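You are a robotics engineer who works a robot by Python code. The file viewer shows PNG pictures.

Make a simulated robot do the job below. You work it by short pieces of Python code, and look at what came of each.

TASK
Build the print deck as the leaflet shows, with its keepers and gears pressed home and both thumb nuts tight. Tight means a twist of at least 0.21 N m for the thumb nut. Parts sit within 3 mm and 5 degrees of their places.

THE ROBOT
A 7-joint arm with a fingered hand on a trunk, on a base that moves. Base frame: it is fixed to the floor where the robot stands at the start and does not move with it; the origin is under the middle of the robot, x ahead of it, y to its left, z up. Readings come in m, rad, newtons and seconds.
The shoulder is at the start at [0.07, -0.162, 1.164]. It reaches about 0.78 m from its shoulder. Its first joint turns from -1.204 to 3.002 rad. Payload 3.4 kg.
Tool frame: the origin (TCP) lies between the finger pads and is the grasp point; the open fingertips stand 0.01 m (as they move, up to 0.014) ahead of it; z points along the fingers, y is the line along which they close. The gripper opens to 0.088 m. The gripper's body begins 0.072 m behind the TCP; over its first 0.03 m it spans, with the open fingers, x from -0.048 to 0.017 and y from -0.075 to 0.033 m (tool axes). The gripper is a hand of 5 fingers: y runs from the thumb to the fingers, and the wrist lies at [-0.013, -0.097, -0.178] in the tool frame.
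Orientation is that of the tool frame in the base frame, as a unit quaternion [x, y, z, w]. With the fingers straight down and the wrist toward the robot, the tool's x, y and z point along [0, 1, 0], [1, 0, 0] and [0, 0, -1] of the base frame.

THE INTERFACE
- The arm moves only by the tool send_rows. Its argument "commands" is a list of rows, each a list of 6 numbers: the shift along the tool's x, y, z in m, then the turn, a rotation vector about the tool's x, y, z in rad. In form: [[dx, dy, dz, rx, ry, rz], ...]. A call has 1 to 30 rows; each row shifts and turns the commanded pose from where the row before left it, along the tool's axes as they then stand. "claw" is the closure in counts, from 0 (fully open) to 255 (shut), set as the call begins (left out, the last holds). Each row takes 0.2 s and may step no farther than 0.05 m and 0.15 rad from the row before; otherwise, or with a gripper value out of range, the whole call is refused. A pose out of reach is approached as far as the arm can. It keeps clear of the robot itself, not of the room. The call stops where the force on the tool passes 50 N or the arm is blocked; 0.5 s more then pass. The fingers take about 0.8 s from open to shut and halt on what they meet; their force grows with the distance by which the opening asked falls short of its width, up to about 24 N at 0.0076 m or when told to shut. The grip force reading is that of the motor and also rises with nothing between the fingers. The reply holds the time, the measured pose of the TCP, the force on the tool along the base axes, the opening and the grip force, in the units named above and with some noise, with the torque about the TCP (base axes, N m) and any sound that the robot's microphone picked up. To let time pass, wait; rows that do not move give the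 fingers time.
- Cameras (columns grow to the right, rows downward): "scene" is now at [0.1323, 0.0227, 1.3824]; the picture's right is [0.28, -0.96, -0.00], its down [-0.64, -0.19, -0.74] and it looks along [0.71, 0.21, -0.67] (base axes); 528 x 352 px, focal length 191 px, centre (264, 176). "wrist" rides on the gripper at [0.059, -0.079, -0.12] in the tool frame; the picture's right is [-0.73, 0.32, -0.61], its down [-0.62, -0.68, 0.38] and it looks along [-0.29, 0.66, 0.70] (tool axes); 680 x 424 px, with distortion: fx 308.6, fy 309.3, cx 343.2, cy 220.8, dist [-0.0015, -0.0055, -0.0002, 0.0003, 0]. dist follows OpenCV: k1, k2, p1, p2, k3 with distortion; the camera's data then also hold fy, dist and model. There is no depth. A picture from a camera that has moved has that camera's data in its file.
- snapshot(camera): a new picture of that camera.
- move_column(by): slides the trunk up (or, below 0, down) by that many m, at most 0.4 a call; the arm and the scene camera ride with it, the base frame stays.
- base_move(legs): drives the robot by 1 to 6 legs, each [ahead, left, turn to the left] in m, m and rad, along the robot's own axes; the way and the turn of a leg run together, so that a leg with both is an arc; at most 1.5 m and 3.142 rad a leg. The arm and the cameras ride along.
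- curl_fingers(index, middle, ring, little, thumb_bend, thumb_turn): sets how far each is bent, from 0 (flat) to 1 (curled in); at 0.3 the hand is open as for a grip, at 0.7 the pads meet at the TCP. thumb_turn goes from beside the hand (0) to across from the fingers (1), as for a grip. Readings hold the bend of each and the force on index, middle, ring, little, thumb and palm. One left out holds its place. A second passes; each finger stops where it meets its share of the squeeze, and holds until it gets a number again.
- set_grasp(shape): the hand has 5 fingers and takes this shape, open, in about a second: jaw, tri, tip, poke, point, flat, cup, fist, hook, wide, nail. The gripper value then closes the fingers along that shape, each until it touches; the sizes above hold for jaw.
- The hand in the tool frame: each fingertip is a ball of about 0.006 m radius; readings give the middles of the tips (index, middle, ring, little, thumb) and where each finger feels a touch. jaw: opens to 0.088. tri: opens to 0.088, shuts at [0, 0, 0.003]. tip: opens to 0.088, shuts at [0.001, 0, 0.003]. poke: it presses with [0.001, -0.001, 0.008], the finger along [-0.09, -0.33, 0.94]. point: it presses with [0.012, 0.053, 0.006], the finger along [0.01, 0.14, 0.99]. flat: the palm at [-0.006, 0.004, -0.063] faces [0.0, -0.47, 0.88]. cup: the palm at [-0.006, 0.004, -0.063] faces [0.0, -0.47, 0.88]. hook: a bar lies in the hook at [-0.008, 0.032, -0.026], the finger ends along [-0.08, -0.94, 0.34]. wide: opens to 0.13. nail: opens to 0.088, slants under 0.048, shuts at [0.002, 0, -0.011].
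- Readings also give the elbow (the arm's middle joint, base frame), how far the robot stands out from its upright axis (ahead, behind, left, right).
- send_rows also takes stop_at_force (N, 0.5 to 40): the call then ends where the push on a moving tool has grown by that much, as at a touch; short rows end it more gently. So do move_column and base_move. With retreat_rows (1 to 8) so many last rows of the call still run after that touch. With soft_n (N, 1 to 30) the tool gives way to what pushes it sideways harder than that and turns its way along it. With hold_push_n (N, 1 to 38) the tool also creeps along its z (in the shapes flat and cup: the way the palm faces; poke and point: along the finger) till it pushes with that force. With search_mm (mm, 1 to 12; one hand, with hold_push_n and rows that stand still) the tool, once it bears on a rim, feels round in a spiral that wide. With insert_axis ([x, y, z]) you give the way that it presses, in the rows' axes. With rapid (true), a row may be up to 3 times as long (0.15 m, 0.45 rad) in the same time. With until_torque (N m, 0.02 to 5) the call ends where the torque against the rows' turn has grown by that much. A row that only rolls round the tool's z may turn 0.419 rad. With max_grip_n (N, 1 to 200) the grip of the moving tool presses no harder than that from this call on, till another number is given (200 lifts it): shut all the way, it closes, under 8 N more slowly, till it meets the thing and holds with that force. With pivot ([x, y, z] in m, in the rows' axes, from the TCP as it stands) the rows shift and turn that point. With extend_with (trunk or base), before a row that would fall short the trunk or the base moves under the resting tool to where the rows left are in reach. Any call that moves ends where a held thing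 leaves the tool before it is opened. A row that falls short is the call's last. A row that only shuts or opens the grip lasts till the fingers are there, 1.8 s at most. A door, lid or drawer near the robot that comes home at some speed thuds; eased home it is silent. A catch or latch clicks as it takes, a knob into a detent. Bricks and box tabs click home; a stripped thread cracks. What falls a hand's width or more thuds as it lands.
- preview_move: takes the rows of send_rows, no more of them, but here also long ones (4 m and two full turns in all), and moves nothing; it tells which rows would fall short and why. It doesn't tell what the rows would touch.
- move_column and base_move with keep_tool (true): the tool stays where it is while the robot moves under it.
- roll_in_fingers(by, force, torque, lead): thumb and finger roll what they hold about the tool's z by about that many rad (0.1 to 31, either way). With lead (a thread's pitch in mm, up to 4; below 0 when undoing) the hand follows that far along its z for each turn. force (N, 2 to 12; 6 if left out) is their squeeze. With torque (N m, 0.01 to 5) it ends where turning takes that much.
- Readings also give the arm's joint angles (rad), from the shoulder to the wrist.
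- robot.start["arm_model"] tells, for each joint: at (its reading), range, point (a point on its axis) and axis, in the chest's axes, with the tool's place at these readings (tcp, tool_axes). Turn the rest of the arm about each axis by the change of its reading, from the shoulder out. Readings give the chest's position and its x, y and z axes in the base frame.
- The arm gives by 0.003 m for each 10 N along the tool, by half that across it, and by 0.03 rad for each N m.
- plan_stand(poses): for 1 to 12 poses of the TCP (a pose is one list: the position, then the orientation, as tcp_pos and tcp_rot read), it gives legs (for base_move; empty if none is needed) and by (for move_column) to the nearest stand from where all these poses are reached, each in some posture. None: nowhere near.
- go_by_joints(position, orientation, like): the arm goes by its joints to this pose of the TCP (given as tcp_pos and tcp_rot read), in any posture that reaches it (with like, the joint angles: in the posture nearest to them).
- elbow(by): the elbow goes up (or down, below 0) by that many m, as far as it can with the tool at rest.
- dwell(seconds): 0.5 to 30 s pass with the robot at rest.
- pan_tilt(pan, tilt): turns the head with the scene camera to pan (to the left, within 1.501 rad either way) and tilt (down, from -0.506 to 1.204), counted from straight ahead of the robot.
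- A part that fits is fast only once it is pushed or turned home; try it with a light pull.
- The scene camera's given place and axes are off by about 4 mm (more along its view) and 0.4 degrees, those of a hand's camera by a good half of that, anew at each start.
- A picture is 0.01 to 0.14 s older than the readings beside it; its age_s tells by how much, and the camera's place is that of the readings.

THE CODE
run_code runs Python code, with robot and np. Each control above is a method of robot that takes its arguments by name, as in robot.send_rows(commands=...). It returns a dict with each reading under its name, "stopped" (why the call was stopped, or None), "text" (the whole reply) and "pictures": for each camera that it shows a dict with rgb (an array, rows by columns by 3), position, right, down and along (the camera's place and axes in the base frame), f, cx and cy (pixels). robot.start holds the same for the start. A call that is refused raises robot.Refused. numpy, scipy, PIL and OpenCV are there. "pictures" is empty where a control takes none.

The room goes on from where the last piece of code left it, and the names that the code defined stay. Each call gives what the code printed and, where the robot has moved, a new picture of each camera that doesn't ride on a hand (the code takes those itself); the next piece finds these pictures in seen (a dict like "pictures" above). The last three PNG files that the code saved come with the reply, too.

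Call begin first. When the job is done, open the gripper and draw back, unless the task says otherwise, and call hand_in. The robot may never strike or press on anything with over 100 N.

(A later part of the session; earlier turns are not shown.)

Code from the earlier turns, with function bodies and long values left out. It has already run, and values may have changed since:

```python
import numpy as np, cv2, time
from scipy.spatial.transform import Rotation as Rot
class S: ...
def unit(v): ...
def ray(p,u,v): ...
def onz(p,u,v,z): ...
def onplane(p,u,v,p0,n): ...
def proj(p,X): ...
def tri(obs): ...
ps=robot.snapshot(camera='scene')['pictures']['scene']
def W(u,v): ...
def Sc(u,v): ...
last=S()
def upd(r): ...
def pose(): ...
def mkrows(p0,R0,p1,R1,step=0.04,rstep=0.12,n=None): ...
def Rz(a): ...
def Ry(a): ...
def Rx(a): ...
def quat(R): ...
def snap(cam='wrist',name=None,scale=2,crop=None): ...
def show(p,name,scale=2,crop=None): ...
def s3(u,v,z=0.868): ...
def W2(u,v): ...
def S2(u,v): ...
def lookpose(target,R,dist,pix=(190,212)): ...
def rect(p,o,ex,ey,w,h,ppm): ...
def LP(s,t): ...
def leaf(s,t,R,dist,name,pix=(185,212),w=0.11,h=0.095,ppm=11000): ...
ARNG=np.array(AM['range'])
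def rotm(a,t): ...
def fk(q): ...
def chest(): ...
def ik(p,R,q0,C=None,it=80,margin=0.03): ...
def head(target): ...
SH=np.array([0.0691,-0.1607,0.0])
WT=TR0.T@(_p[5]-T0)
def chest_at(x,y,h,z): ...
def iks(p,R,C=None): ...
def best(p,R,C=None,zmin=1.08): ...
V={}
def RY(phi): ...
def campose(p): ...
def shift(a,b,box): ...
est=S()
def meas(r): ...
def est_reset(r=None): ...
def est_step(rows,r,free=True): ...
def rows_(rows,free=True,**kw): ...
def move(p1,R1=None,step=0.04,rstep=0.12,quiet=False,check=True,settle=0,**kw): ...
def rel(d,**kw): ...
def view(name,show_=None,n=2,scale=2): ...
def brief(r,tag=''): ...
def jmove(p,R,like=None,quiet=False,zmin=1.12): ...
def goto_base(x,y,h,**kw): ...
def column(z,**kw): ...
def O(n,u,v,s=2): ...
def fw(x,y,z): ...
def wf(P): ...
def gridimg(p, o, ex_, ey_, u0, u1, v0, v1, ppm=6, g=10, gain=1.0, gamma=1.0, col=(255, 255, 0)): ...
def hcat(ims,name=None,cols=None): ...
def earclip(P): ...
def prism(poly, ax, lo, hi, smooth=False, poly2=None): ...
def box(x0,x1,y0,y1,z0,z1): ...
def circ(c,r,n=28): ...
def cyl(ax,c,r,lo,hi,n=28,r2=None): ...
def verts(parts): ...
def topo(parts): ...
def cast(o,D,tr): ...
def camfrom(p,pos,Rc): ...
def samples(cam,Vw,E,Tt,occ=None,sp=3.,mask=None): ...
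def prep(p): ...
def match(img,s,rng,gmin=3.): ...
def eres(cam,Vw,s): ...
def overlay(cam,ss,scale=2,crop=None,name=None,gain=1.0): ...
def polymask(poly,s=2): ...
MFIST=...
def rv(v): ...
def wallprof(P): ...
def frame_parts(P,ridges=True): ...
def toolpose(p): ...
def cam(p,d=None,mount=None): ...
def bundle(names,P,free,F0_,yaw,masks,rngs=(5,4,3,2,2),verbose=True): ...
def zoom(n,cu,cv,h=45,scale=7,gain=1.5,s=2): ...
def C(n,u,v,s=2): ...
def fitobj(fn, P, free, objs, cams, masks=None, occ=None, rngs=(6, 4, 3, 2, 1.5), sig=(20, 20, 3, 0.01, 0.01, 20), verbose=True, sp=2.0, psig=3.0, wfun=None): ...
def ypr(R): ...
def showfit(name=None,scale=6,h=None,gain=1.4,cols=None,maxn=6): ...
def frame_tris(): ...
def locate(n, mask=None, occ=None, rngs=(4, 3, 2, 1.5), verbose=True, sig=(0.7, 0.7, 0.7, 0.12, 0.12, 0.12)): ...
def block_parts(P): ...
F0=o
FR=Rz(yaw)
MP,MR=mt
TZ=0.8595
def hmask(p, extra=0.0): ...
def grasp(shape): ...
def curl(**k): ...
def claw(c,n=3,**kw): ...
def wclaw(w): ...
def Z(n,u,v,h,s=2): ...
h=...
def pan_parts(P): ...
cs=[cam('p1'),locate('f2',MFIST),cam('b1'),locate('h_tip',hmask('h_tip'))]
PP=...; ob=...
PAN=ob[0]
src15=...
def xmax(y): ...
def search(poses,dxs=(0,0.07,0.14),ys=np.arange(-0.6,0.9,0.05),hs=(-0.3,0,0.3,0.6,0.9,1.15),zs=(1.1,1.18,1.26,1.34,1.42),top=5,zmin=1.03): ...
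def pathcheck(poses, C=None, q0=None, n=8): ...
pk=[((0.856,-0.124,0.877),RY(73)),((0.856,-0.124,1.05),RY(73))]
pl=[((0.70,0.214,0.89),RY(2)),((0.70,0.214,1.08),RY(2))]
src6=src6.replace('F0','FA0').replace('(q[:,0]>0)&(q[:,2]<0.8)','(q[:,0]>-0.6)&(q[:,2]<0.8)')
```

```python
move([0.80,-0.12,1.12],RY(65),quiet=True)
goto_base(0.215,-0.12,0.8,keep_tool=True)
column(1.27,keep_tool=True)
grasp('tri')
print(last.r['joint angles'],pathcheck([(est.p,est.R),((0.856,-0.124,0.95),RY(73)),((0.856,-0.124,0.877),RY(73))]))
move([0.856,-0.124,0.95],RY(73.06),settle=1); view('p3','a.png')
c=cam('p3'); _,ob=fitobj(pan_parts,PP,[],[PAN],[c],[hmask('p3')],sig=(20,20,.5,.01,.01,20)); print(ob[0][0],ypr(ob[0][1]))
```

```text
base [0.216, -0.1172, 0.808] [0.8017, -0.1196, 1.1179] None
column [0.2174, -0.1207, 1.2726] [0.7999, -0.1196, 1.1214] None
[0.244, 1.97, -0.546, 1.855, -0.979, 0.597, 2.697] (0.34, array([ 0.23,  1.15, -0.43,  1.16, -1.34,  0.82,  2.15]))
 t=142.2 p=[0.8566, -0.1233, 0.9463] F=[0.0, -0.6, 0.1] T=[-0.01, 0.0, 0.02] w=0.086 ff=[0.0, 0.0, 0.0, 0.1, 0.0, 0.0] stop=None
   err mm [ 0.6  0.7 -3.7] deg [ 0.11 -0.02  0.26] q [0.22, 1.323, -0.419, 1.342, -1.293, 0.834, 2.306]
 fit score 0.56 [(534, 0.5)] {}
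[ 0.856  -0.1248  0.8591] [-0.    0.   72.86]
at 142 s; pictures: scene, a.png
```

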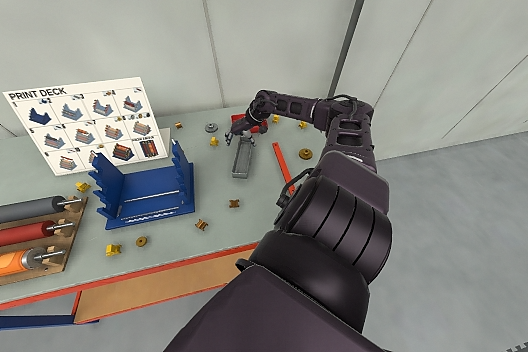

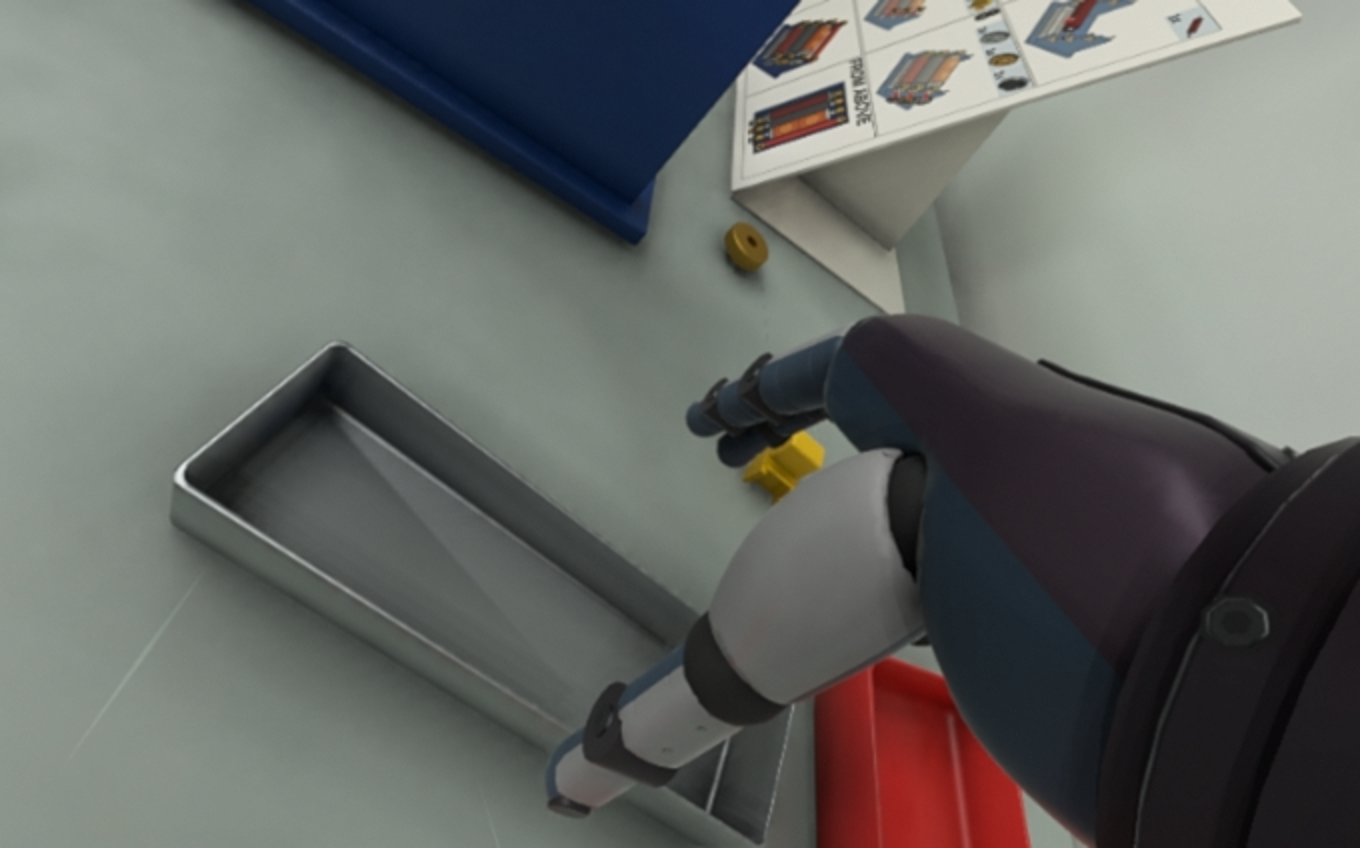

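```python
move([0.856,-0.1246,0.91],RY(72.95),settle=1)
r=move([0.856,-0.1246,0.882],RY(72.95),step=0.01,stop_at_force=5)
r=claw(255,4,max_grip_n=14); brief(r); print(r['fingertips'])
view('p4')
r=rel([0,0,0.03],step=0.01,settle=2); view('p5','a.png')
```

```text
t=143.7 p=[0.8567, -0.1247, 0.9095] F=[-0.4, -0.6, 0.6] T=[0.0, 0.01, 0.01] w=0.086 ff=[0.0, 0.0, 0.0, 0.0, 0.0, 0.0] stop=None
   err mm [ 0.7 -0.1 -0.5] deg [ 0.11 -0.02 -0.2 ] q [0.216, 1.244, -0.44, 1.262, -1.306, 0.803, 2.239]
 t=145.2 p=[0.8554, -0.1248, 0.8827] F=[-0.3, -0.6, 0.2] T=[-0.02, -0.02, 0.04] w=0.086 ff=[0.0, 0.1, 0.0, 0.0, 0.0, 0.0] stop=None
   err mm [-0.6 -0.2  0.7] deg [ 0.11 -0.02 -0.2 ] q [0.223, 1.182, -0.454, 1.194, -1.314, 0.789, 2.178]
 t=147.6 p=[0.8554, -0.125, 0.8827] F=[-0.4, -0.1, -0.9] T=[0.0, 0.02, 0.01] w=0.0514 ff=[6.7, 6.3, 0.0, 0.1, 13.6, 0.0] stop=None
   > mean force: [0.15, 0.09, 0.01]
   > touch: [[0.0068, 0.028, 0.0026], [-0.0071, 0.0284, 0.0035], -, -, [-0.0001, -0.0297, 0.0029]]
[[0.0078, 0.0318, 0.0027], [-0.0071, 0.0311, 0.0029], [-0.0201, -0.0065, -0.0525], [-0.0305, -0.0068, -0.0577], [0.0008, -0.0329, 0.003]]
 t=148.9 p=[0.8572, -0.1248, 0.9118] F=[0.0, 0.5, -1.6] T=[-0.05, 0.02, -0.02] w=0.0514 ff=[7.1, 6.2, 0.0, 0.1, 13.2, 0.0] stop=None
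   > mean force: [-0.12, 0.13, -2.25]
   > touch: [[0.0067, 0.0281, 0.0037], [-0.0069, 0.0294, 0.003], -, -, [0.001, -0.0287, 0.0028]]
   err mm [ 1.4 -0.1 -0.4] deg [ 0.08 -0.01 -0.14] q [0.215, 1.257, -0.445, 1.274, -1.302, 0.798, 2.248]
at 149 s; pictures: scene, a.png
```

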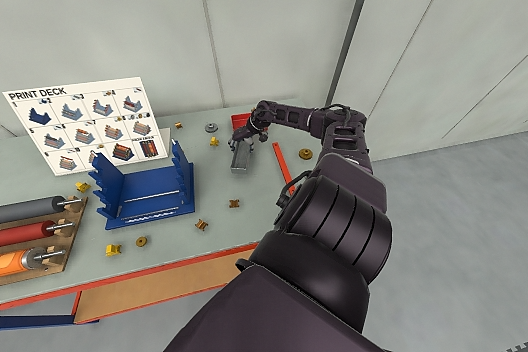

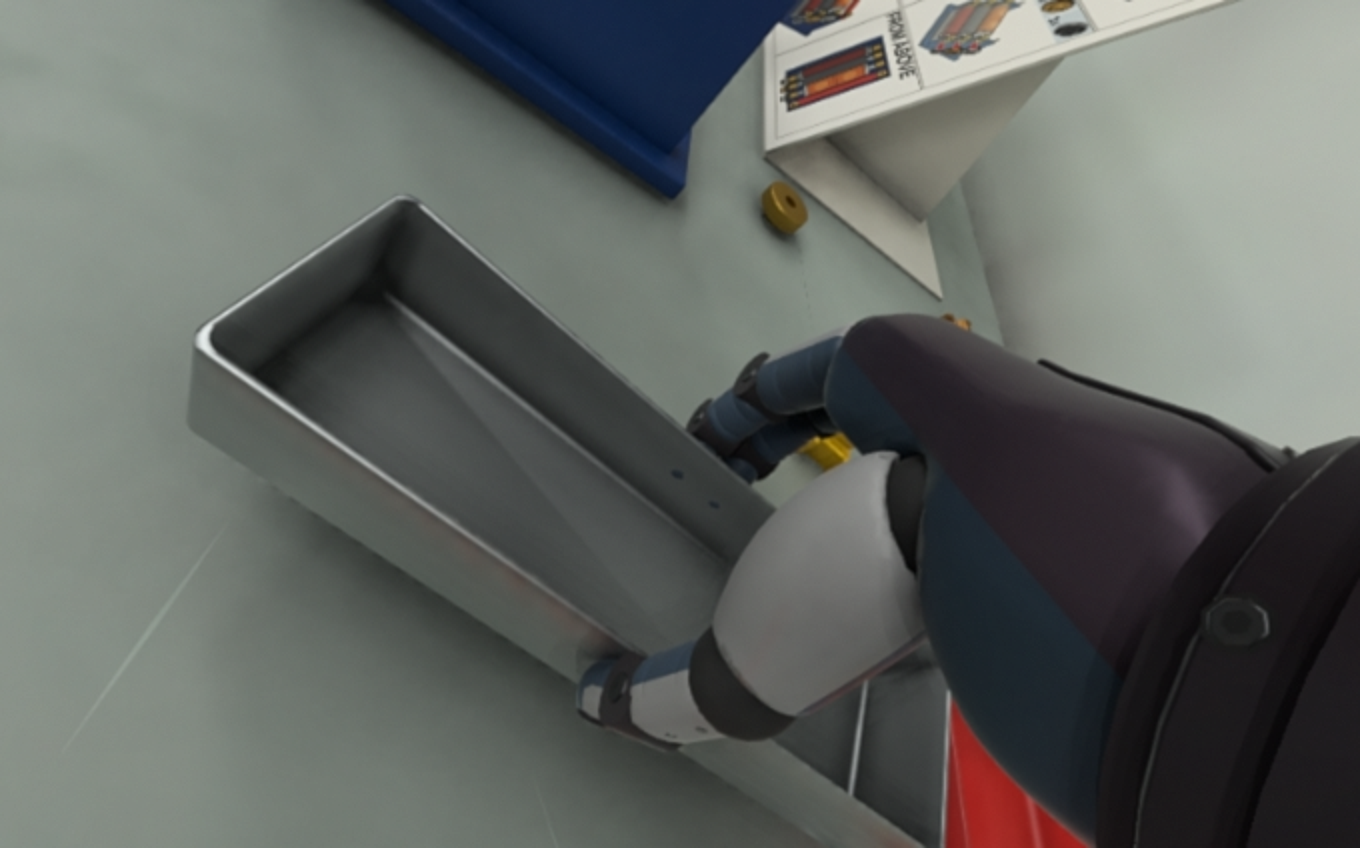

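```python
src16=r'''
def toolcam(n):
    p=V[n]; prep(p); return camfrom(p,MP,MR)
def inhand(n,fn,P,T,sig=(1.5,1.5,1.5,3,3,3),rngs=(5,3,2,1.5),mask=None,verbose=True,occ=None,**kw):
    _,ob=fitobj(fn,P,[],[T],[toolcam(n)],[hmask(n) if mask is None else mask],sig=sig,rngs=rngs,verbose=verbose,occ=occ,**kw)
    if verbose: print(' inhand',(ob[0][0]*1000).round(2),'d',fitobj.x.round(2),'sd',fitobj.sd.round(2))
    return ob[0]
def totool(n,ob):
    P,R=V[n].get('tp') or toolpose(V[n]); return R.T@(ob[0]-P),R.T@ob[1]
def toolfor(T,o,R):
    Rt=R@T[1].T; return np.array(o)-Rt@T[0],Rt
def objtris(fn,P,ob):
    pa=fn(P); E,Tt=topo(pa); return (verts(pa)@ob[1].T+ob[0])[Tt]
'''
open('h16.py','w').write(src16); exec(src16)
TP=totool('p4',PAN); print(TP)
TP=inhand('p5',pan_parts,PP,TP); showfit('a.png',h=250)
move([0.80,-0.10,1.09],RY(60),step=0.03)
print(search(pl,dxs=(0.02,0.07),ys=np.arange(0.2,0.6,0.05),hs=(0.3,0.6,0.8),zs=(1.27,1.35)))
```

```text
(array([-0.0001,  0.0005,  0.0235]), array([[ 0.0067,  1.    ,  0.0004],
       [ 1.    , -0.0067, -0.0003],
       [-0.0003,  0.0004, -1.    ]]))
 fit score 0.65 [(556, 0.29)] {}
 inhand [-0.48  0.01 23.22] d [-0.41 -0.49 -0.27 -0.12  0.08  0.27] sd [0.06 0.1  0.12 0.11 0.12 0.08]
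 t=151.1 p=[0.8006, -0.1021, 1.0895] F=[-1.0, 0.1, -2.9] T=[0.0, -0.01, -0.01] w=0.0514 ff=[7.0, 6.1, 0.1, 0.0, 13.3, 0.0] stop=None
   > touch: [[0.0062, 0.029, 0.0028], [-0.0067, 0.0288, 0.0027], -, -, [0.0013, -0.029, 0.0027]]
   err mm [ 0.6 -2.1 -0.5] deg [0.   0.   0.09] q [0.127, 1.92, -0.473, 1.902, -1.248, 0.513, 3.014]
[(0.81, 0.144, 0.55, 0.3, 1.35), (0.74, 0.144, 0.55, 0.3, 1.27), (0.65, 0.145, 0.5, 0.3, 1.35), (0.63, 0.145, 0.5, 0.3, 1.27), (0.61, 0.194, 0.55, 0.3, 1.35)]
at 151 s; pictures: scene, a.png
```

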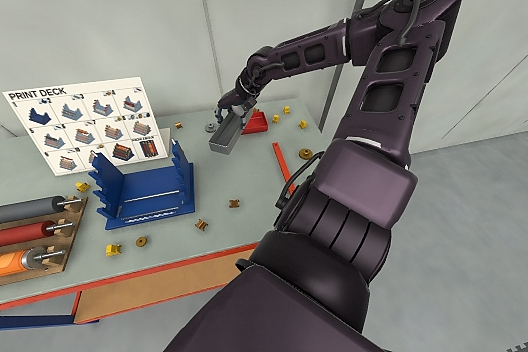

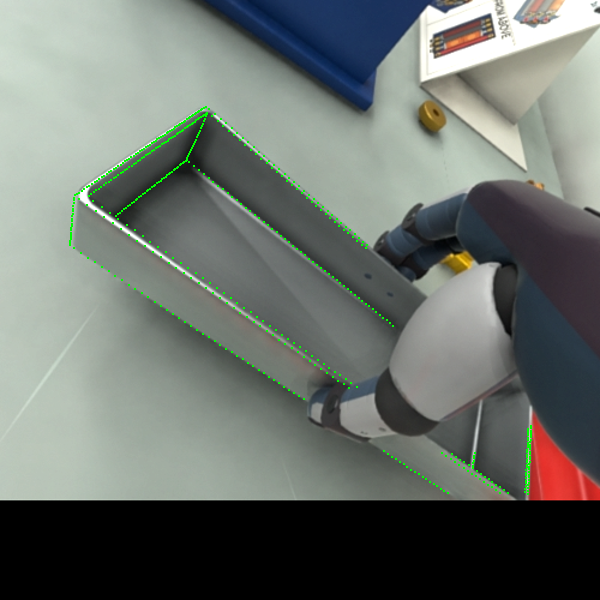

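```python
column(1.35)
goto_base(0.145,0.55,0.3)
tgt=fw(54.7,0,0); Pt,Rt=toolfor(TP,tgt,FR); print(Pt,ypr(Rt))
print(best(Pt,Rt),best(Pt+[0,0,0.2],Rt),last.r['joint angles'])
print(pathcheck([(est.p,est.R),(Pt+[0,0,0.22],Rt),(Pt,Rt)]))
```

```text
column [0.2178, -0.1219, 1.3492] [0.7993, -0.1027, 1.1667] None
base [0.1494, 0.5424, 0.281] [0.6628, 0.2679, 1.1679] None
[0.6976 0.215  0.8988] [-179.87    0.06   91.62]
(array([ 0.7306,  1.2659, -1.497 ,  1.3424,  0.6326, -0.2882,  1.1103]), np.float64(0.9924455894566299)) (array([-0.2018,  1.7935, -0.2786,  1.7768,  1.1918, -0.5162,  0.7936]), np.float64(0.736213056399543)) [0.124, 1.927, -0.471, 1.902, -1.236, 0.508, 3.005]
(-1.0, array([-1.12,  1.98, -0.03,  1.54, -0.76, -0.2 ,  2.97]))
at 158 s; pictures: scene
```

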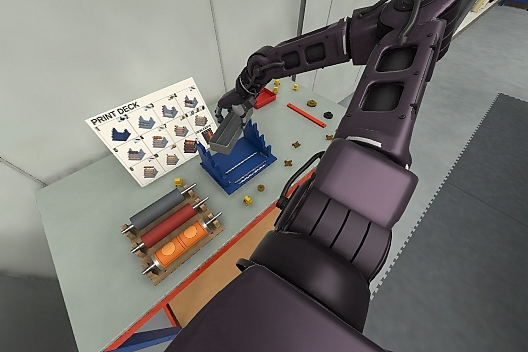

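```python
jmove([0.64,0.23,1.19],RY(20),like=[0.5,1.8,-1.0,1.9,0.7,-0.4,1.1])
print(pathcheck([(est.p,est.R),(Pt+[0,0,0.2],Rt),(Pt,Rt)]))
move(Pt+[0,0,0.2],Rt)
move(Pt+[0,0,0.11],Rt,settle=1); view('p6','a.png')
TP=inhand('p6',pan_parts,PP,TP)
```

```text
jmove t=159.8 p=[0.6405, 0.23, 1.1909] F=[0.2, 0.5, -1.8] T=[0.02, -0.03, 0.0] w=0.0515 ff=[6.9, 6.3, 0.0, 0.1, 13.2, 0.0] stop=None
   > touch: [[0.0067, 0.0287, 0.0025], [-0.0078, 0.0296, 0.0024], -, -, [0.0001, -0.0291, 0.0023]]
   q [-0.098, 2.361, -0.7, 1.96, 0.305, 0.209, 1.791] want [ 0.5  1.8 -1.   1.9  0.7 -0.4  1.1]
(-1.0, array([-1.12,  1.92,  0.05,  1.64, -0.34, -0.24,  2.47]))
 t=161.0 p=[0.6979, 0.2158, 1.0993] F=[-0.1, 0.2, -2.7] T=[0.03, -0.02, -0.02] w=0.0514 ff=[6.9, 6.2, 0.0, 0.0, 13.1, 0.1] stop=None
   > touch: [[0.0068, 0.0293, 0.0036], [-0.0081, 0.0293, 0.0025], -, -, [0.0005, -0.0291, 0.0032]]
   err mm [0.3 0.8 0.5] deg [-0.1  -0.13 -0.17] q [-0.515, 2.176, -0.387, 1.791, 0.436, -0.129, 1.894]
 t=162.9 p=[0.6974, 0.2146, 1.01] F=[0.3, -0.4, -1.7] T=[0.02, 0.02, 0.0] w=0.0514 ff=[6.9, 6.2, 0.1, 0.1, 13.0, 0.0] stop=None
   > touch: [[0.0074, 0.0288, 0.003], [-0.008, 0.0291, 0.0028], -, -, [0.0006, -0.0288, 0.0029]]
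   err mm [-0.2 -0.4  1.2] deg [-0.11  0.03 -0.  ] q [-0.908, 1.943, -0.012, 1.658, 0.337, -0.232, 1.812]
 fit score 0.63 [(558, 0.47)] {}
 inhand [ 0.29 -0.06 23.13] d [ 0.76 -0.07 -0.09 -0.04 -0.83  0.24] sd [0.07 0.1  0.12 0.1  0.12 0.07]
at 163 s; pictures: scene, a.png
```

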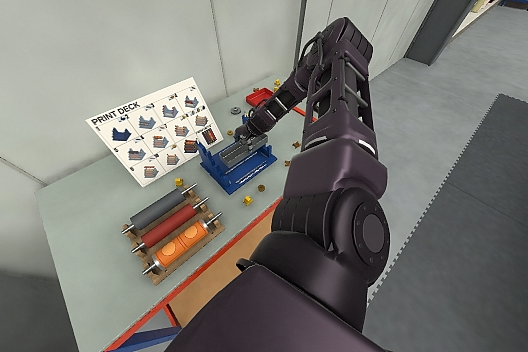

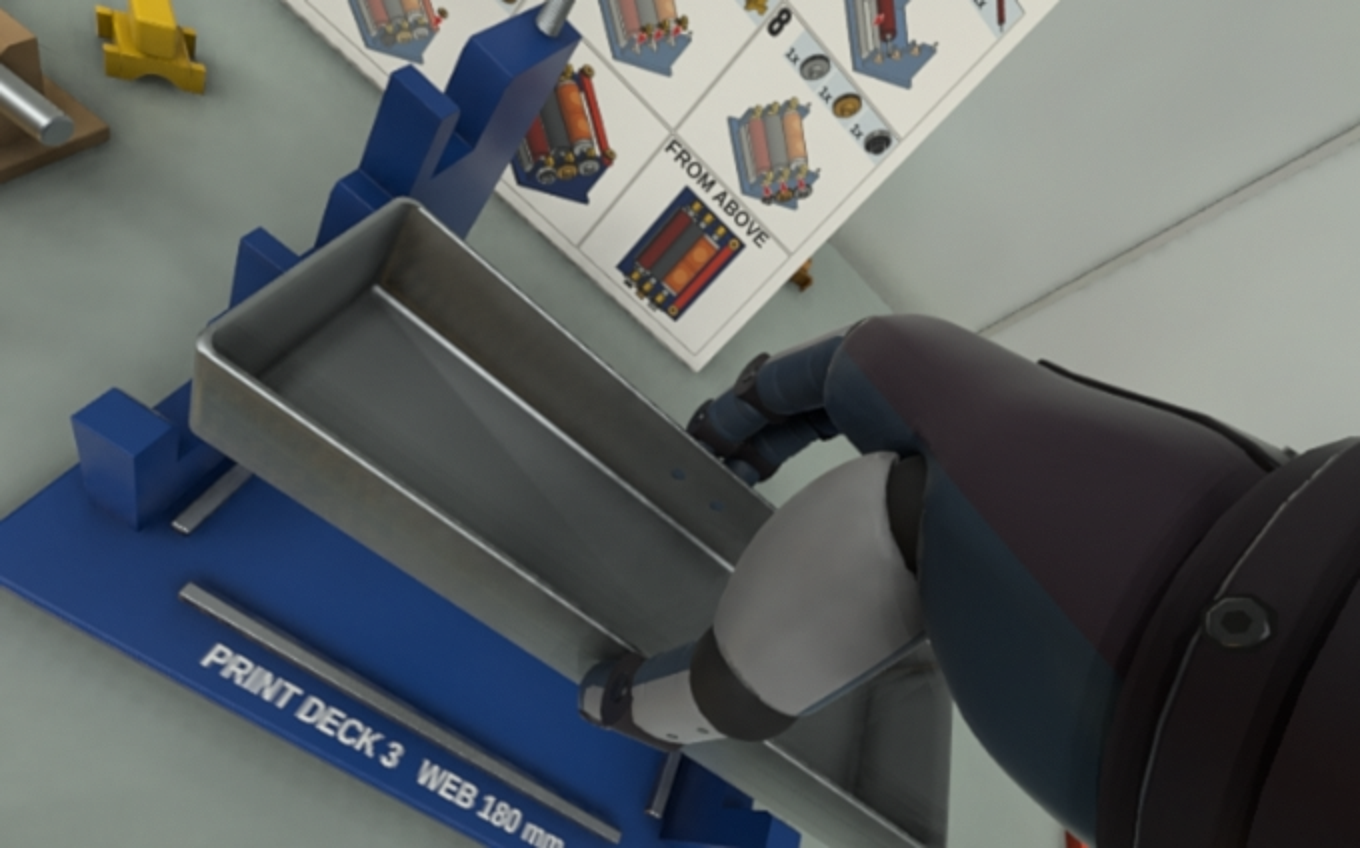

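```python
def elbow(by):
    r=upd(robot.elbow(by=float(by))); print('elbow',r['elbow'],r['joint angles'],r['stopped']); return r
print(last.r['elbow']); elbow(0.06)
TP=(np.array([-0.0002,0.0001,0.0233]),rv(np.radians([0,0,0.25]))@totool('p4',PAN)[1])
Pt,Rt=toolfor(TP,fw(54.7,0,0),FR)
move(Pt+[0,0,0.03],Rt,step=0.02,settle=1); view('p7')
def held(n,T): 
    P,R=V[n].get('tp') or toolpose(V[n]); return P+R@T[0],R@T[1]
c=locate('p7',hmask('p7'),occ=objtris(pan_parts,PP,held('p7',TP)))
h=held('p7',TP); print('pan in frame',wf(h[0]),ypr(FR.T@h[1]))
overlay(c,[locate.s],2,name='a.png')
```

```text
[0.4426, 0.1647, 1.3968]
elbow [0.4796, 0.2029, 1.4214] [-0.955, 2.161, -0.208, 1.658, -0.525, -0.258, 2.897] None
PREVIEW: would fall short: row 3, 4, 5 (row 3: joint 1 at its end (1 is at the shoulder); short by 0.01 m and 0.0 rad; another posture of the arm reaches the last pose; with extend_with the robot looks for a place from which the rows are in reach)
Traceback (most recent call last):
  File "code39", line 7, in <module>
    move(Pt+[0,0,0.03],Rt,step=0.02,settle=1); view('p7')
    ~~~~^^^^^^^^^^^^^^^^^^^^^^^^^^^^^^^^^^^^^
RuntimeError: not reachable
at 164 s; pictures: scene
```

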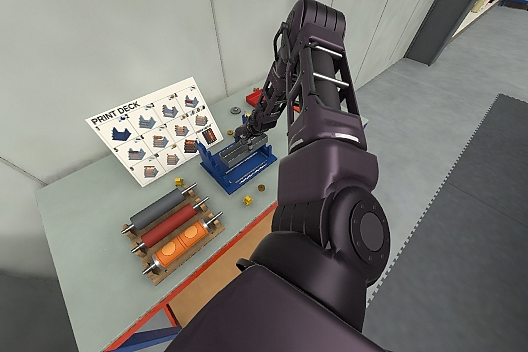

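```python
def swivel(p,R,k=2):
    q,el,m=iks(p,R); o=np.lexsort((q[:,5]>0,))
    for i in o[::k]:
        if q[i,2]<1.0: print(q[i].round(2),el[i].round(2),m[i].round(2))
swivel(est.p,est.R); print(); swivel(Pt,Rt)
```

```text
[ 0.08  0.6   0.51  1.65  0.6  -1.36 -0.14] [0.36 0.24 1.1 ] 0.06
[ 1.3   1.5  -1.86  1.65  0.93 -0.49  0.86] [0.39 0.13 1.33] 0.71
[ 0.1   1.45 -0.53  1.65  0.96 -0.6   0.71] [0.38 0.12 1.3 ] 0.82
[-0.13  1.34 -0.18  1.65  0.95 -0.71  0.58] [0.36 0.13 1.27] 0.7
[-0.17  1.22 -0.01  1.65  0.93 -0.82  0.46] [0.35 0.13 1.24] 0.59
[-0.16  1.1   0.1   1.65  0.89 -0.93  0.35] [0.35 0.15 1.21] 0.48
[-0.12  0.98  0.2   1.65  0.84 -1.03  0.24] [0.34 0.16 1.18] 0.38
[-0.07  0.87  0.29  1.65  0.79 -1.13  0.14] [0.34 0.18 1.15] 0.28
[-0.02  0.76  0.38  1.65  0.72 -1.23  0.03] [0.35 0.2  1.13] 0.18
[ 0.05  0.65  0.47  1.65  0.64 -1.32 -0.08] [0.35 0.23 1.11] 0.1
[-1.11  2.47 -0.45  1.65 -0.94 -0.53 -2.62] [0.53 0.28 1.43] 0.04
[-1.05  2.36 -0.36  1.65 -0.89 -0.42 -2.8 ] [0.51 0.25 1.43] 0.1
[-0.95  2.14 -0.19  1.65 -0.47 -0.24  2.81] [0.48 0.2  1.42] 0.19
[-0.92  2.02 -0.09  1.65  0.03 -0.21  2.2 ] [0.46 0.17 1.41] 0.24
[-0.91  1.9   0.04  1.65  0.51 -0.25  1.6 ] [0.44 0.16 1.39] 0.24
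[-0.96  1.78  0.22  1.65  0.77 -0.33  1.21] [0.42 0.14 1.37] 0.19
[ 0.08  0.6   0.51  1.65 -2.54  1.36  3.  ] [0.36 0.24 1.1 ] 0.0
[ 1.3   1.5  -1.86  1.65 -2.21  0.49 -2.28] [0.39 0.13 1.33] 0.65
[ 0.1   1.45 -0.53  1.65 -2.19  0.6  -2.44] [0.38 0.12 1.3 ] 0.57
[-0.13  1.34 -0.18  1.65 -2.19  0.71 -2.57] [0.36 0.13 1.27] 0.44
[-0.17  1.22 -0.01  1.65 -2.21  0.82 -2.68] [0.35 0.13 1.24] 0.32
[-0.16  1.1   0.1   1.65 -2.25  0.93 -2.79] [0.35 0.15 1.21] 0.21
[-0.12  0.98  0.2   1.65 -2.3   1.03 -2.9 ] [0.34 0.16 1.18] 0.1
[-1.15  2.53 -0.49  1.65  2.19  0.59  0.6 ] [0.54 0.29 1.43] 0.01
[-1.08  2.42 -0.41  1.65  2.22  0.47  0.44] [0.52 0.26 1.43] 0.07
[-1.02  2.31 -0.32  1.65  2.31  0.37  0.23] [0.51 0.23 1.43] 0.13
[-0.97  2.2  -0.23  1.65  2.51  0.27 -0.1 ] [0.49 0.21 1.42] 0.18
[-0.91  1.96 -0.03  1.65 -2.85  0.22 -1.27] [0.45 0.16 1.4 ] 0.01
[-0.92  1.84  0.11  1.65 -2.48  0.28 -1.76] [0.43 0.15 1.38] 0.23
[-1.06  1.73  0.37  1.65 -2.29  0.38 -2.07] [0.41 0.14 1.35] 0.09

[ 0.04  0.56  0.38  1.35  0.63 -0.97 -0.23] [0.34 0.25 1.09] 0.44
[ 0.09  0.47  0.5   1.35  0.56 -1.04 -0.34] [0.35 0.28 1.08] 0.37
[ 0.14  0.38  0.62  1.35  0.49 -1.1  -0.46] [0.36 0.3  1.07] 0.32
[ 0.21  0.3   0.74  1.35  0.41 -1.15 -0.57] [0.37 0.33 1.07] 0.26
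[ 0.29  0.23  0.86  1.35  0.33 -1.19 -0.69] [0.38 0.35 1.07] 0.22
[ 0.37  0.17  0.99  1.35  0.24 -1.22 -0.81] [0.4  0.37 1.07] 0.19
[ 1.3   1.2  -2.33  1.35 -0.06 -0.21  2.08] [0.46 0.17 1.29] 0.24
[ 1.05  1.26 -1.95  1.35  0.34 -0.23  1.54] [0.44 0.16 1.28] 0.62
[ 0.72  1.27 -1.49  1.35  0.62 -0.28  1.13] [0.42 0.16 1.26] 1.0
[ 0.41  1.24 -1.05  1.35  0.76 -0.36  0.84] [0.4  0.15 1.24] 1.0
[ 0.19  1.18 -0.7   1.35  0.83 -0.44  0.63] [0.38 0.15 1.22] 0.97
[ 0.06  1.09 -0.44  1.35  0.85 -0.53  0.46] [0.37 0.16 1.2 ] 0.89
[-0.    1.   -0.24  1.35  0.84 -0.61  0.31] [0.36 0.17 1.17] 0.8
[-0.03  0.9  -0.08  1.35  0.81 -0.7   0.18] [0.35 0.18 1.15] 0.71
[-0.03  0.8   0.07  1.35  0.77 -0.78  0.06] [0.34 0.2  1.13] 0.63
[-0.02  0.7   0.2   1.35  0.72 -0.86 -0.05] [0.34 0.22 1.12] 0.55
[ 0.02  0.6   0.32  1.35  0.66 -0.94 -0.17] [0.34 0.24 1.1 ] 0.48
[ 0.06  0.51  0.44  1.35 -2.54  1.01  2.86] [0.35 0.27 1.09] 0.14
[ 0.11  0.42  0.56  1.35 -2.62  1.07  2.74] [0.35 0.29 1.08] 0.25
[ 0.18  0.34  0.68  1.35 -2.69  1.12  2.63] [0.36 0.31 1.07] 0.17
[ 0.25  0.27  0.8   1.35 -2.77  1.17  2.51] [0.38 0.34 1.07] 0.09
[ 0.33  0.2   0.93  1.35 -2.86  1.21  2.39] [0.39 0.36 1.07] 0.0
[ 1.05  1.26 -1.95  1.35 -2.8   0.23 -1.6 ] [0.44 0.16 1.28] 0.07
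[ 0.72  1.27 -1.49  1.35 -2.52  0.28 -2.02] [0.42 0.16 1.26] 0.34
[ 0.41  1.24 -1.05  1.35 -2.38  0.36 -2.3 ] [0.4  0.15 1.24] 0.48
[ 0.19  1.18 -0.7   1.35 -2.31  0.44 -2.52] [0.38 0.15 1.22] 0.49
[ 0.06  1.09 -0.44  1.35 -2.29  0.53 -2.68] [0.37 0.16 1.2 ] 0.32
[-0.    1.   -0.24  1.35 -2.3   0.61 -2.83] [0.36 0.17 1.17] 0.17
[-0.03  0.9  -0.08  1.35 -2.33  0.7  -2.96] [0.35 0.18 1.15] 0.04
at 164 s; pictures: none, as the robot has not moved
```

```python
move(Pt+[-0.02,0,0.19],Rt,quiet=True)
column(1.42)
q,el,m=iks(est.p+[0,0,-0.03],Rt); i=np.argmin(np.abs(q-[0.2,1.25,-0.5,1.8,0.9,-0.7,0.6]).sum(1)); print(q[i])
jmove(est.p+[0,0,-0.03],Rt,like=q[i])
print(pathcheck([(est.p,est.R),(Pt+[0,0,0.15],Rt),(Pt,Rt)]))
```

```text
column [0.1516, 0.5426, 1.4146] [0.6775, 0.2137, 1.1583] None
[ 0.0931  1.6969 -0.6087  1.8237  0.9977 -0.5205  0.8864]
jmove t=169.5 p=[0.677, 0.2132, 1.1275] F=[0.7, -0.1, -2.3] T=[0.05, -0.04, -0.01] w=0.0511 ff=[6.8, 6.6, 0.1, 0.0, 13.3, 0.0] stop=None
   > touch: [[0.0073, 0.0287, 0.0036], [-0.0072, 0.0295, 0.0029], -, -, [0.0009, -0.0293, 0.0027]]
   q [0.091, 1.682, -0.616, 1.817, 0.976, -0.513, 0.895] want [ 0.09  1.7  -0.61  1.82  1.   -0.52  0.89]
(0.73, array([ 0.27,  0.97, -0.78,  1.02,  0.94, -0.3 ,  0.38]))
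at 170 s; pictures: scene
```

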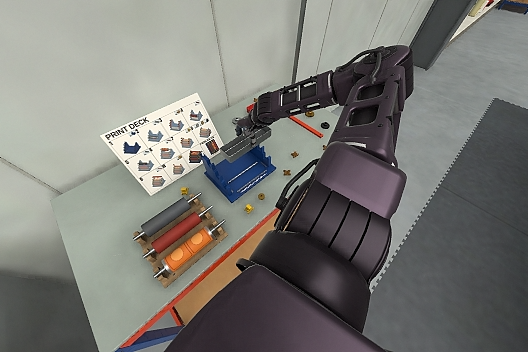

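```python
def held(n,T): 
    P,R=V[n].get('tp') or toolpose(V[n]); return P+R@T[0],R@T[1]
move(Pt+[0,0,0.16],Rt,quiet=True)
move(Pt+[0,0,0.03],Rt,step=0.02,settle=1); view('p7')
c=locate('p7',hmask('p7'),occ=objtris(pan_parts,PP,held('p7',TP)))
h=held('p7',TP); print('pan in frame',wf(h[0]),ypr(FR.T@h[1]))
T2=inhand('p7',pan_parts,PP,TP)
overlay(c,[locate.s,fitobj.SS[0][2]],2,name='a.png')
```

```text
t=172.3 p=[0.696, 0.216, 0.9289] F=[0.5, -0.1, -2.3] T=[0.0, 0.03, 0.03] w=0.0511 ff=[6.9, 6.4, 0.1, 0.0, 13.4, 0.1] stop=None
   > touch: [[0.0073, 0.0287, 0.0031], [-0.0067, 0.0283, 0.0036], -, -, [0.0013, -0.0292, 0.003]]
   err mm [-1.5  1.3  0. ] deg [ 0.14 -0.02  0.18] q [0.188, 1.047, -0.677, 1.19, 0.845, -0.38, 0.494]
 locate p7 [ 0.07  1.16 -0.19 -0.02 -0.04  0.04] n 770 med 0.22
pan in frame [54.1523  2.2146 29.7511] [ 0.14 -0.01  0.21]
 fit score 0.68 [(547, 0.34)] {}
 inhand [ 0.3  -0.33 26.  ] d [ 0.5  -0.43  2.7   1.46  0.35  0.14] sd [0.07 0.1  0.12 0.1  0.12 0.08]
at 172 s; pictures: scene, a.png
```

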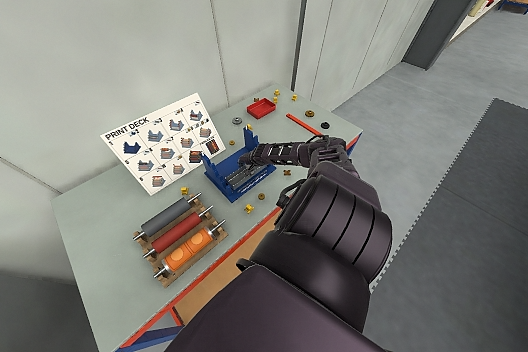

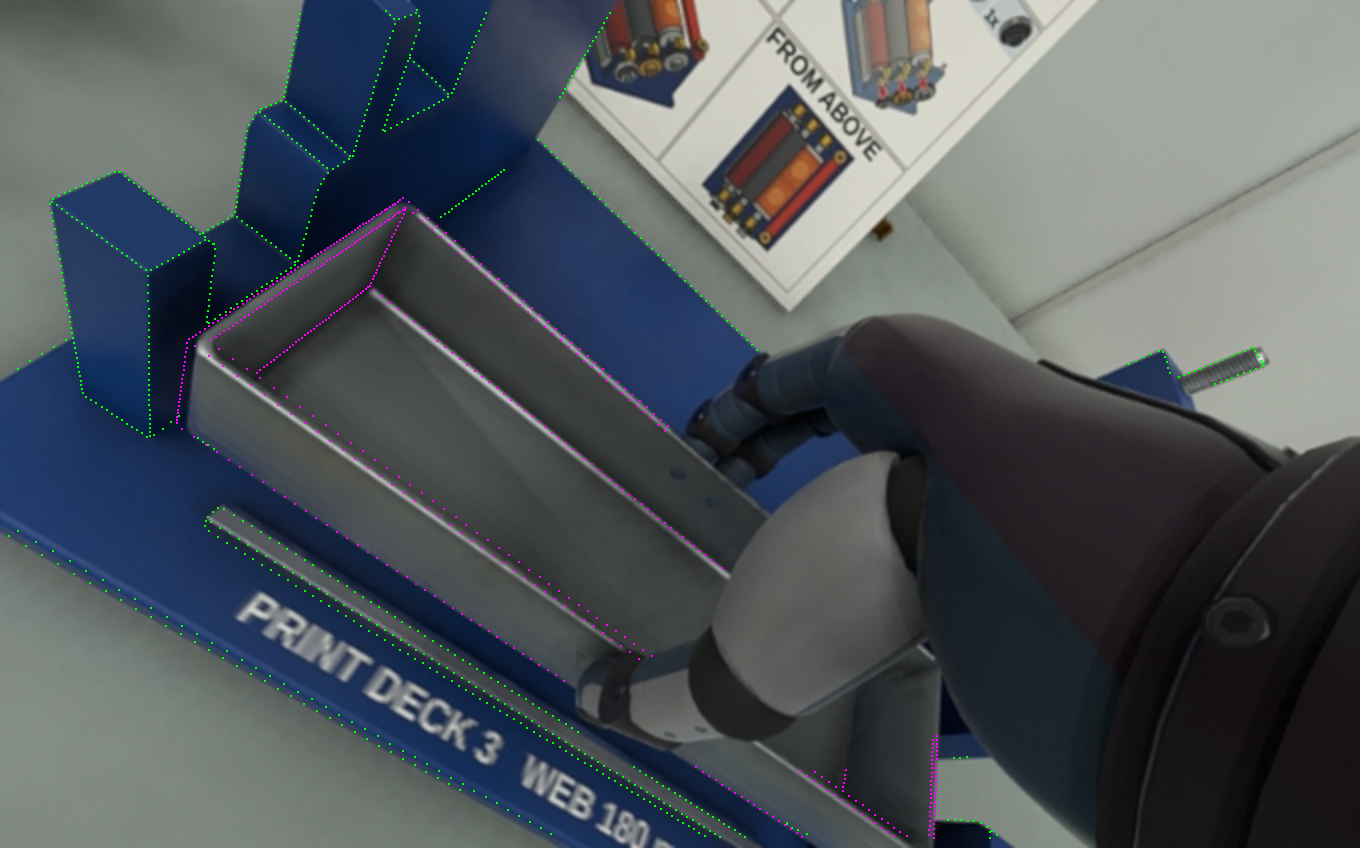

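```python
def adopt(n):
    est.p,est.R=V[n]['tp'][0].copy(),V[n]['tp'][1].copy(); est.v=0.08
adopt('p7')
move(Pt+[0,0,0.012],Rt,step=0.01,settle=1)
r=move(Pt+[0,0,-0.003],Rt,step=0.002,stop_at_force=4)
r=upd(robot.dwell(seconds=0.5)); brief(r); view('p8')
c=locate('p8',hmask('p8'),occ=objtris(pan_parts,PP,held('p8',TP)))
h=held('p8',TP); print('pan in frame',wf(h[0]),ypr(FR.T@h[1])); show(V['p8'],'a.png')
```

```text
t=173.1 p=[0.6971, 0.2139, 0.9124] F=[0.1, 0.1, -2.0] T=[0.03, 0.01, 0.03] w=0.0511 ff=[7.0, 6.4, 0.0, 0.0, 13.4, 0.0] stop=None
   > touch: [[0.0067, 0.0282, 0.0025], [-0.0064, 0.0287, 0.0023], -, -, [0.0007, -0.0283, 0.0028]]
   err mm [-0.4 -0.8  1.5] deg [-0.27  0.06 -0.31] q [0.215, 1.0, -0.7, 1.103, 0.86, -0.349, 0.449]
 t=174.9 p=[0.6986, 0.2133, 0.9045] F=[0.2, 0.7, 0.1] T=[-0.02, -0.06, 0.02] w=0.0511 ff=[6.8, 6.7, 0.1, 0.1, 13.5, 0.0] stop=stopped in row 6: the force on the tool changed by as much as was asked; the commanded pose now lies on the row's line, as far along as the tool got
   > touch: [[0.0073, 0.0288, 0.0024], [-0.0086, 0.0277, 0.003], -, -, [0.001, -0.0295, 0.0018]]
   > stopped in row 6: the force on the tool changed by as much as was asked; the commanded pose now lies on the row's line, as far along as the tool got
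   err mm [ 1.1 -1.4  8.6] deg [-0.35 -0.02 -0.14] q [0.237, 0.984, -0.728, 1.056, 0.906, -0.323, 0.4]
 t=175.4 p=[0.6986, 0.2133, 0.9045] F=[0.5, 0.8, 0.5] T=[0.03, -0.06, 0.05] w=0.0511 ff=[6.7, 6.7, 0.0, 0.0, 13.6, 0.0] stop=None
   > mean force: [-0.2, 1.0, 0.3]
   > touch: [[0.0066, 0.029, 0.0035], [-0.0076, 0.0275, 0.0027], -, -, [0.0008, -0.0296, 0.003]]
 locate p8 [-0.24 -0.58  0.57 -0.07  0.02  0.07] n 742 med 0.27
pan in frame [55.1268 -2.2963  6.4839] [-0.33  0.01 -0.22]
at 175 s; pictures: scene, a.png
```

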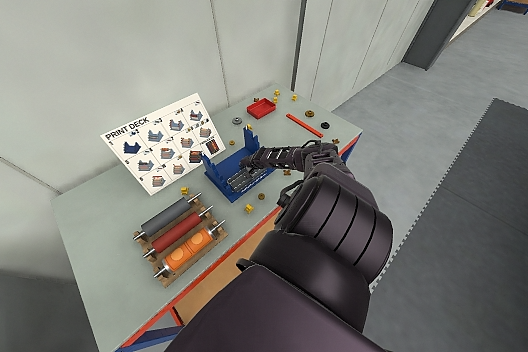

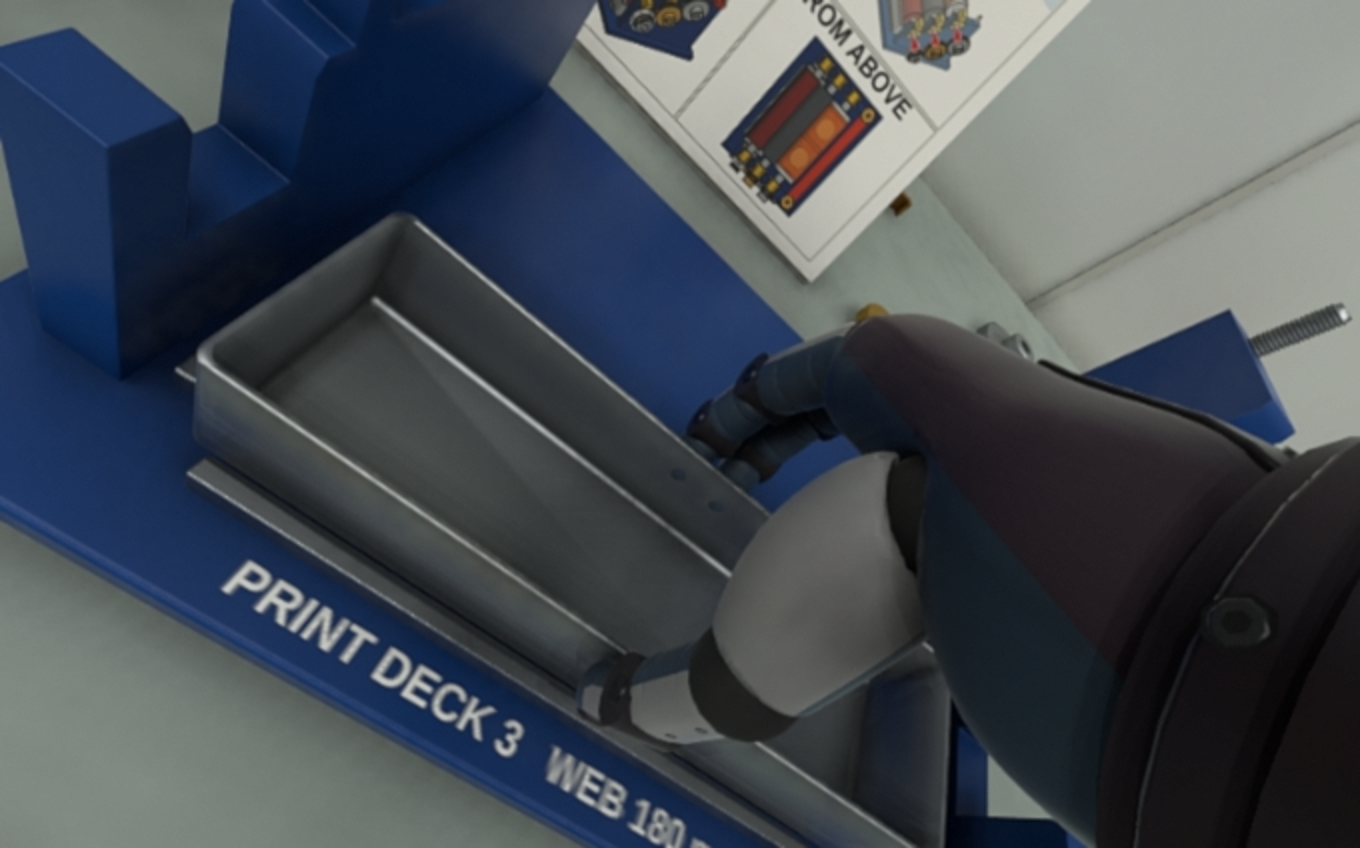

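```python
def wrows(d,n=1,dr=None,settle=1,**kw):
    R=est.R; w=np.zeros(3) if dr is None else R.T@np.radians(dr)
    return rows_([list(R.T@np.array(d)/1000/n)+list(w/n)]*n+[[0]*6]*settle,**kw)
def chk(n,T,fn,P):
    view(n); c=locate(n,hmask(n),occ=objtris(fn,P,held(n,T)),verbose=False)
    h=held(n,T); print(n,'in frame',wf(h[0]).round(2),ypr(FR.T@h[1]),'d',locate.d.round(2),'F',last.r['contact_force']); return h
wrows([0,1.2,2.5]); chk('p9',TP,pan_parts,PP)
wrows([0,0.8,0]); chk('p9',TP,pan_parts,PP)
```

```text
p9 in frame [54.38 -0.09  8.38] [-0.3   0.03 -0.24] d [ 0.    0.39  0.43 -0.02 -0.01  0.03] F [2.4, -0.9, -2.1]
p9 in frame [54.54  0.67  8.71] [-0.33  0.06 -0.35] d [-0.16  0.37  0.5  -0.03  0.06  0.02] F [0.7, -0.4, -2.0]
at 177 s; pictures: scene
```

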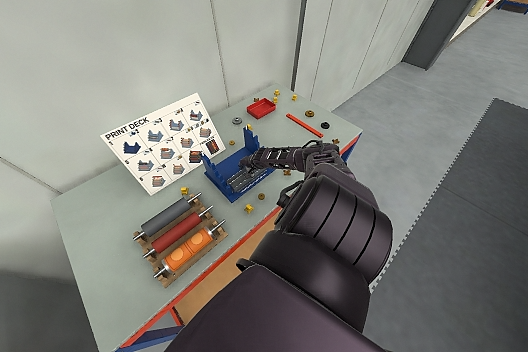

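```python
r=wrows([0,0,-11],n=6,dr=[0,0,0.2],settle=0,stop_at_force=4); brief(r)
r=upd(robot.dwell(seconds=0.5)); brief(r); chk('p9',TP,pan_parts,PP); show(V['p9'],'a.png')
```

```text
t=179.0 p=[0.6961, 0.2145, 0.9032] F=[0.5, 0.8, -0.6] T=[-0.01, -0.08, 0.02] w=0.0513 ff=[7.3, 6.9, 0.0, 0.0, 13.2, 0.0] stop=stopped in row 6: the force on the tool changed by as much as was asked; the commanded pose now lies on the row's line, as far along as the tool got
   > touch: [[0.0065, 0.0293, 0.0045], [-0.0086, 0.0294, 0.0042], -, -, [-0.0002, -0.028, 0.0016]]
   > stopped in row 6: the force on the tool changed by as much as was asked; the commanded pose now lies on the row's line, as far along as the tool got
 t=179.5 p=[0.6958, 0.2146, 0.9032] F=[-0.2, 0.3, 0.1] T=[-0.03, -0.03, 0.03] w=0.0513 ff=[7.2, 6.9, 0.1, 0.0, 13.4, 0.0] stop=None
   > mean force: [0.49, -0.67, -0.2]
   > touch: [[0.0069, 0.0292, 0.0036], [-0.0082, 0.0287, 0.0037], -, -, [0.0003, -0.0288, 0.0017]]
p9 in frame [54.39  0.27  4.32] [-0.29 -0.01 -0.23] d [ 0.32  0.28  0.3   0.01  0.04 -0.  ] F [-0.2, 0.3, 0.1]
at 180 s; pictures: scene, a.png
```

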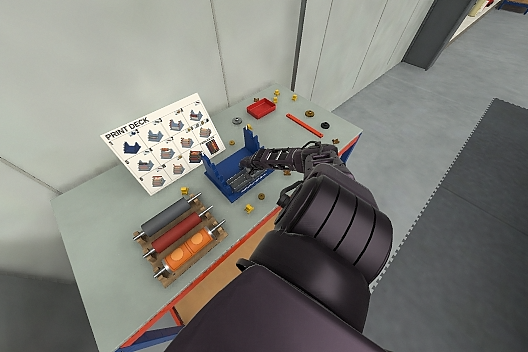

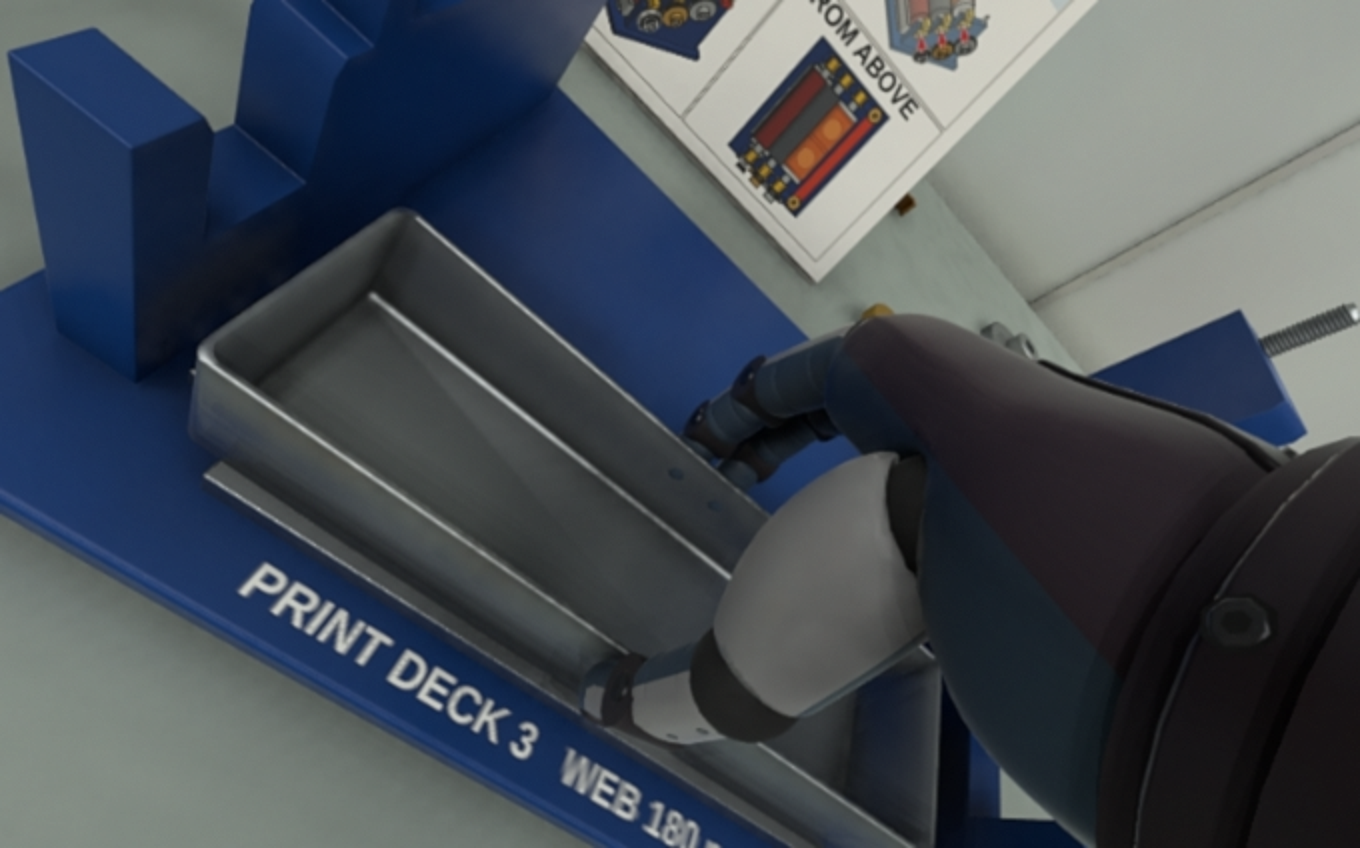

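```python
r=wrows([1.2,0,0.5]); brief(r); chk('p9',TP,pan_parts,PP)
r=rows_([[0]*6]*8,hold_push_n=4,soft_n=2); brief(r); chk('p9',TP,pan_parts,PP); show(V['p9'],'a.png')
```

```text
t=180.3 p=[0.6973, 0.2156, 0.9046] F=[0.4, 0.3, -2.6] T=[0.0, 0.03, -0.01] w=0.0513 ff=[7.0, 6.5, 0.1, 0.0, 13.5, 0.0] stop=None
   > touch: [[0.0066, 0.0294, 0.0044], [-0.0078, 0.0289, 0.0037], -, -, [-0.0006, -0.029, 0.0026]]
p9 in frame [55.19  0.64  4.76] [-0.31  0.1  -0.26] d [-0.05 -0.16 -0.38  0.    0.1   0.  ] F [0.4, 0.3, -2.6]
 t=182.0 p=[0.6979, 0.2147, 0.903] F=[0.5, -0.1, 3.0] T=[0.0, -0.1, 0.02] w=0.0513 ff=[7.1, 6.6, 0.1, 0.1, 13.6, 0.0] stop=None
   > mean force: [0.01, -0.13, 2.05]
   > touch: [[0.0078, 0.0293, 0.0042], [-0.008, 0.028, 0.0042], -, -, [0.0008, -0.0294, 0.0018]]
p9 in frame [55.27  0.73  3.86] [-0.27 -0.13 -0.25] d [ 0.45  0.55 -0.33  0.01  0.05 -0.  ] F [0.5, -0.1, 3.0]
at 182 s; pictures: scene, a.png
```

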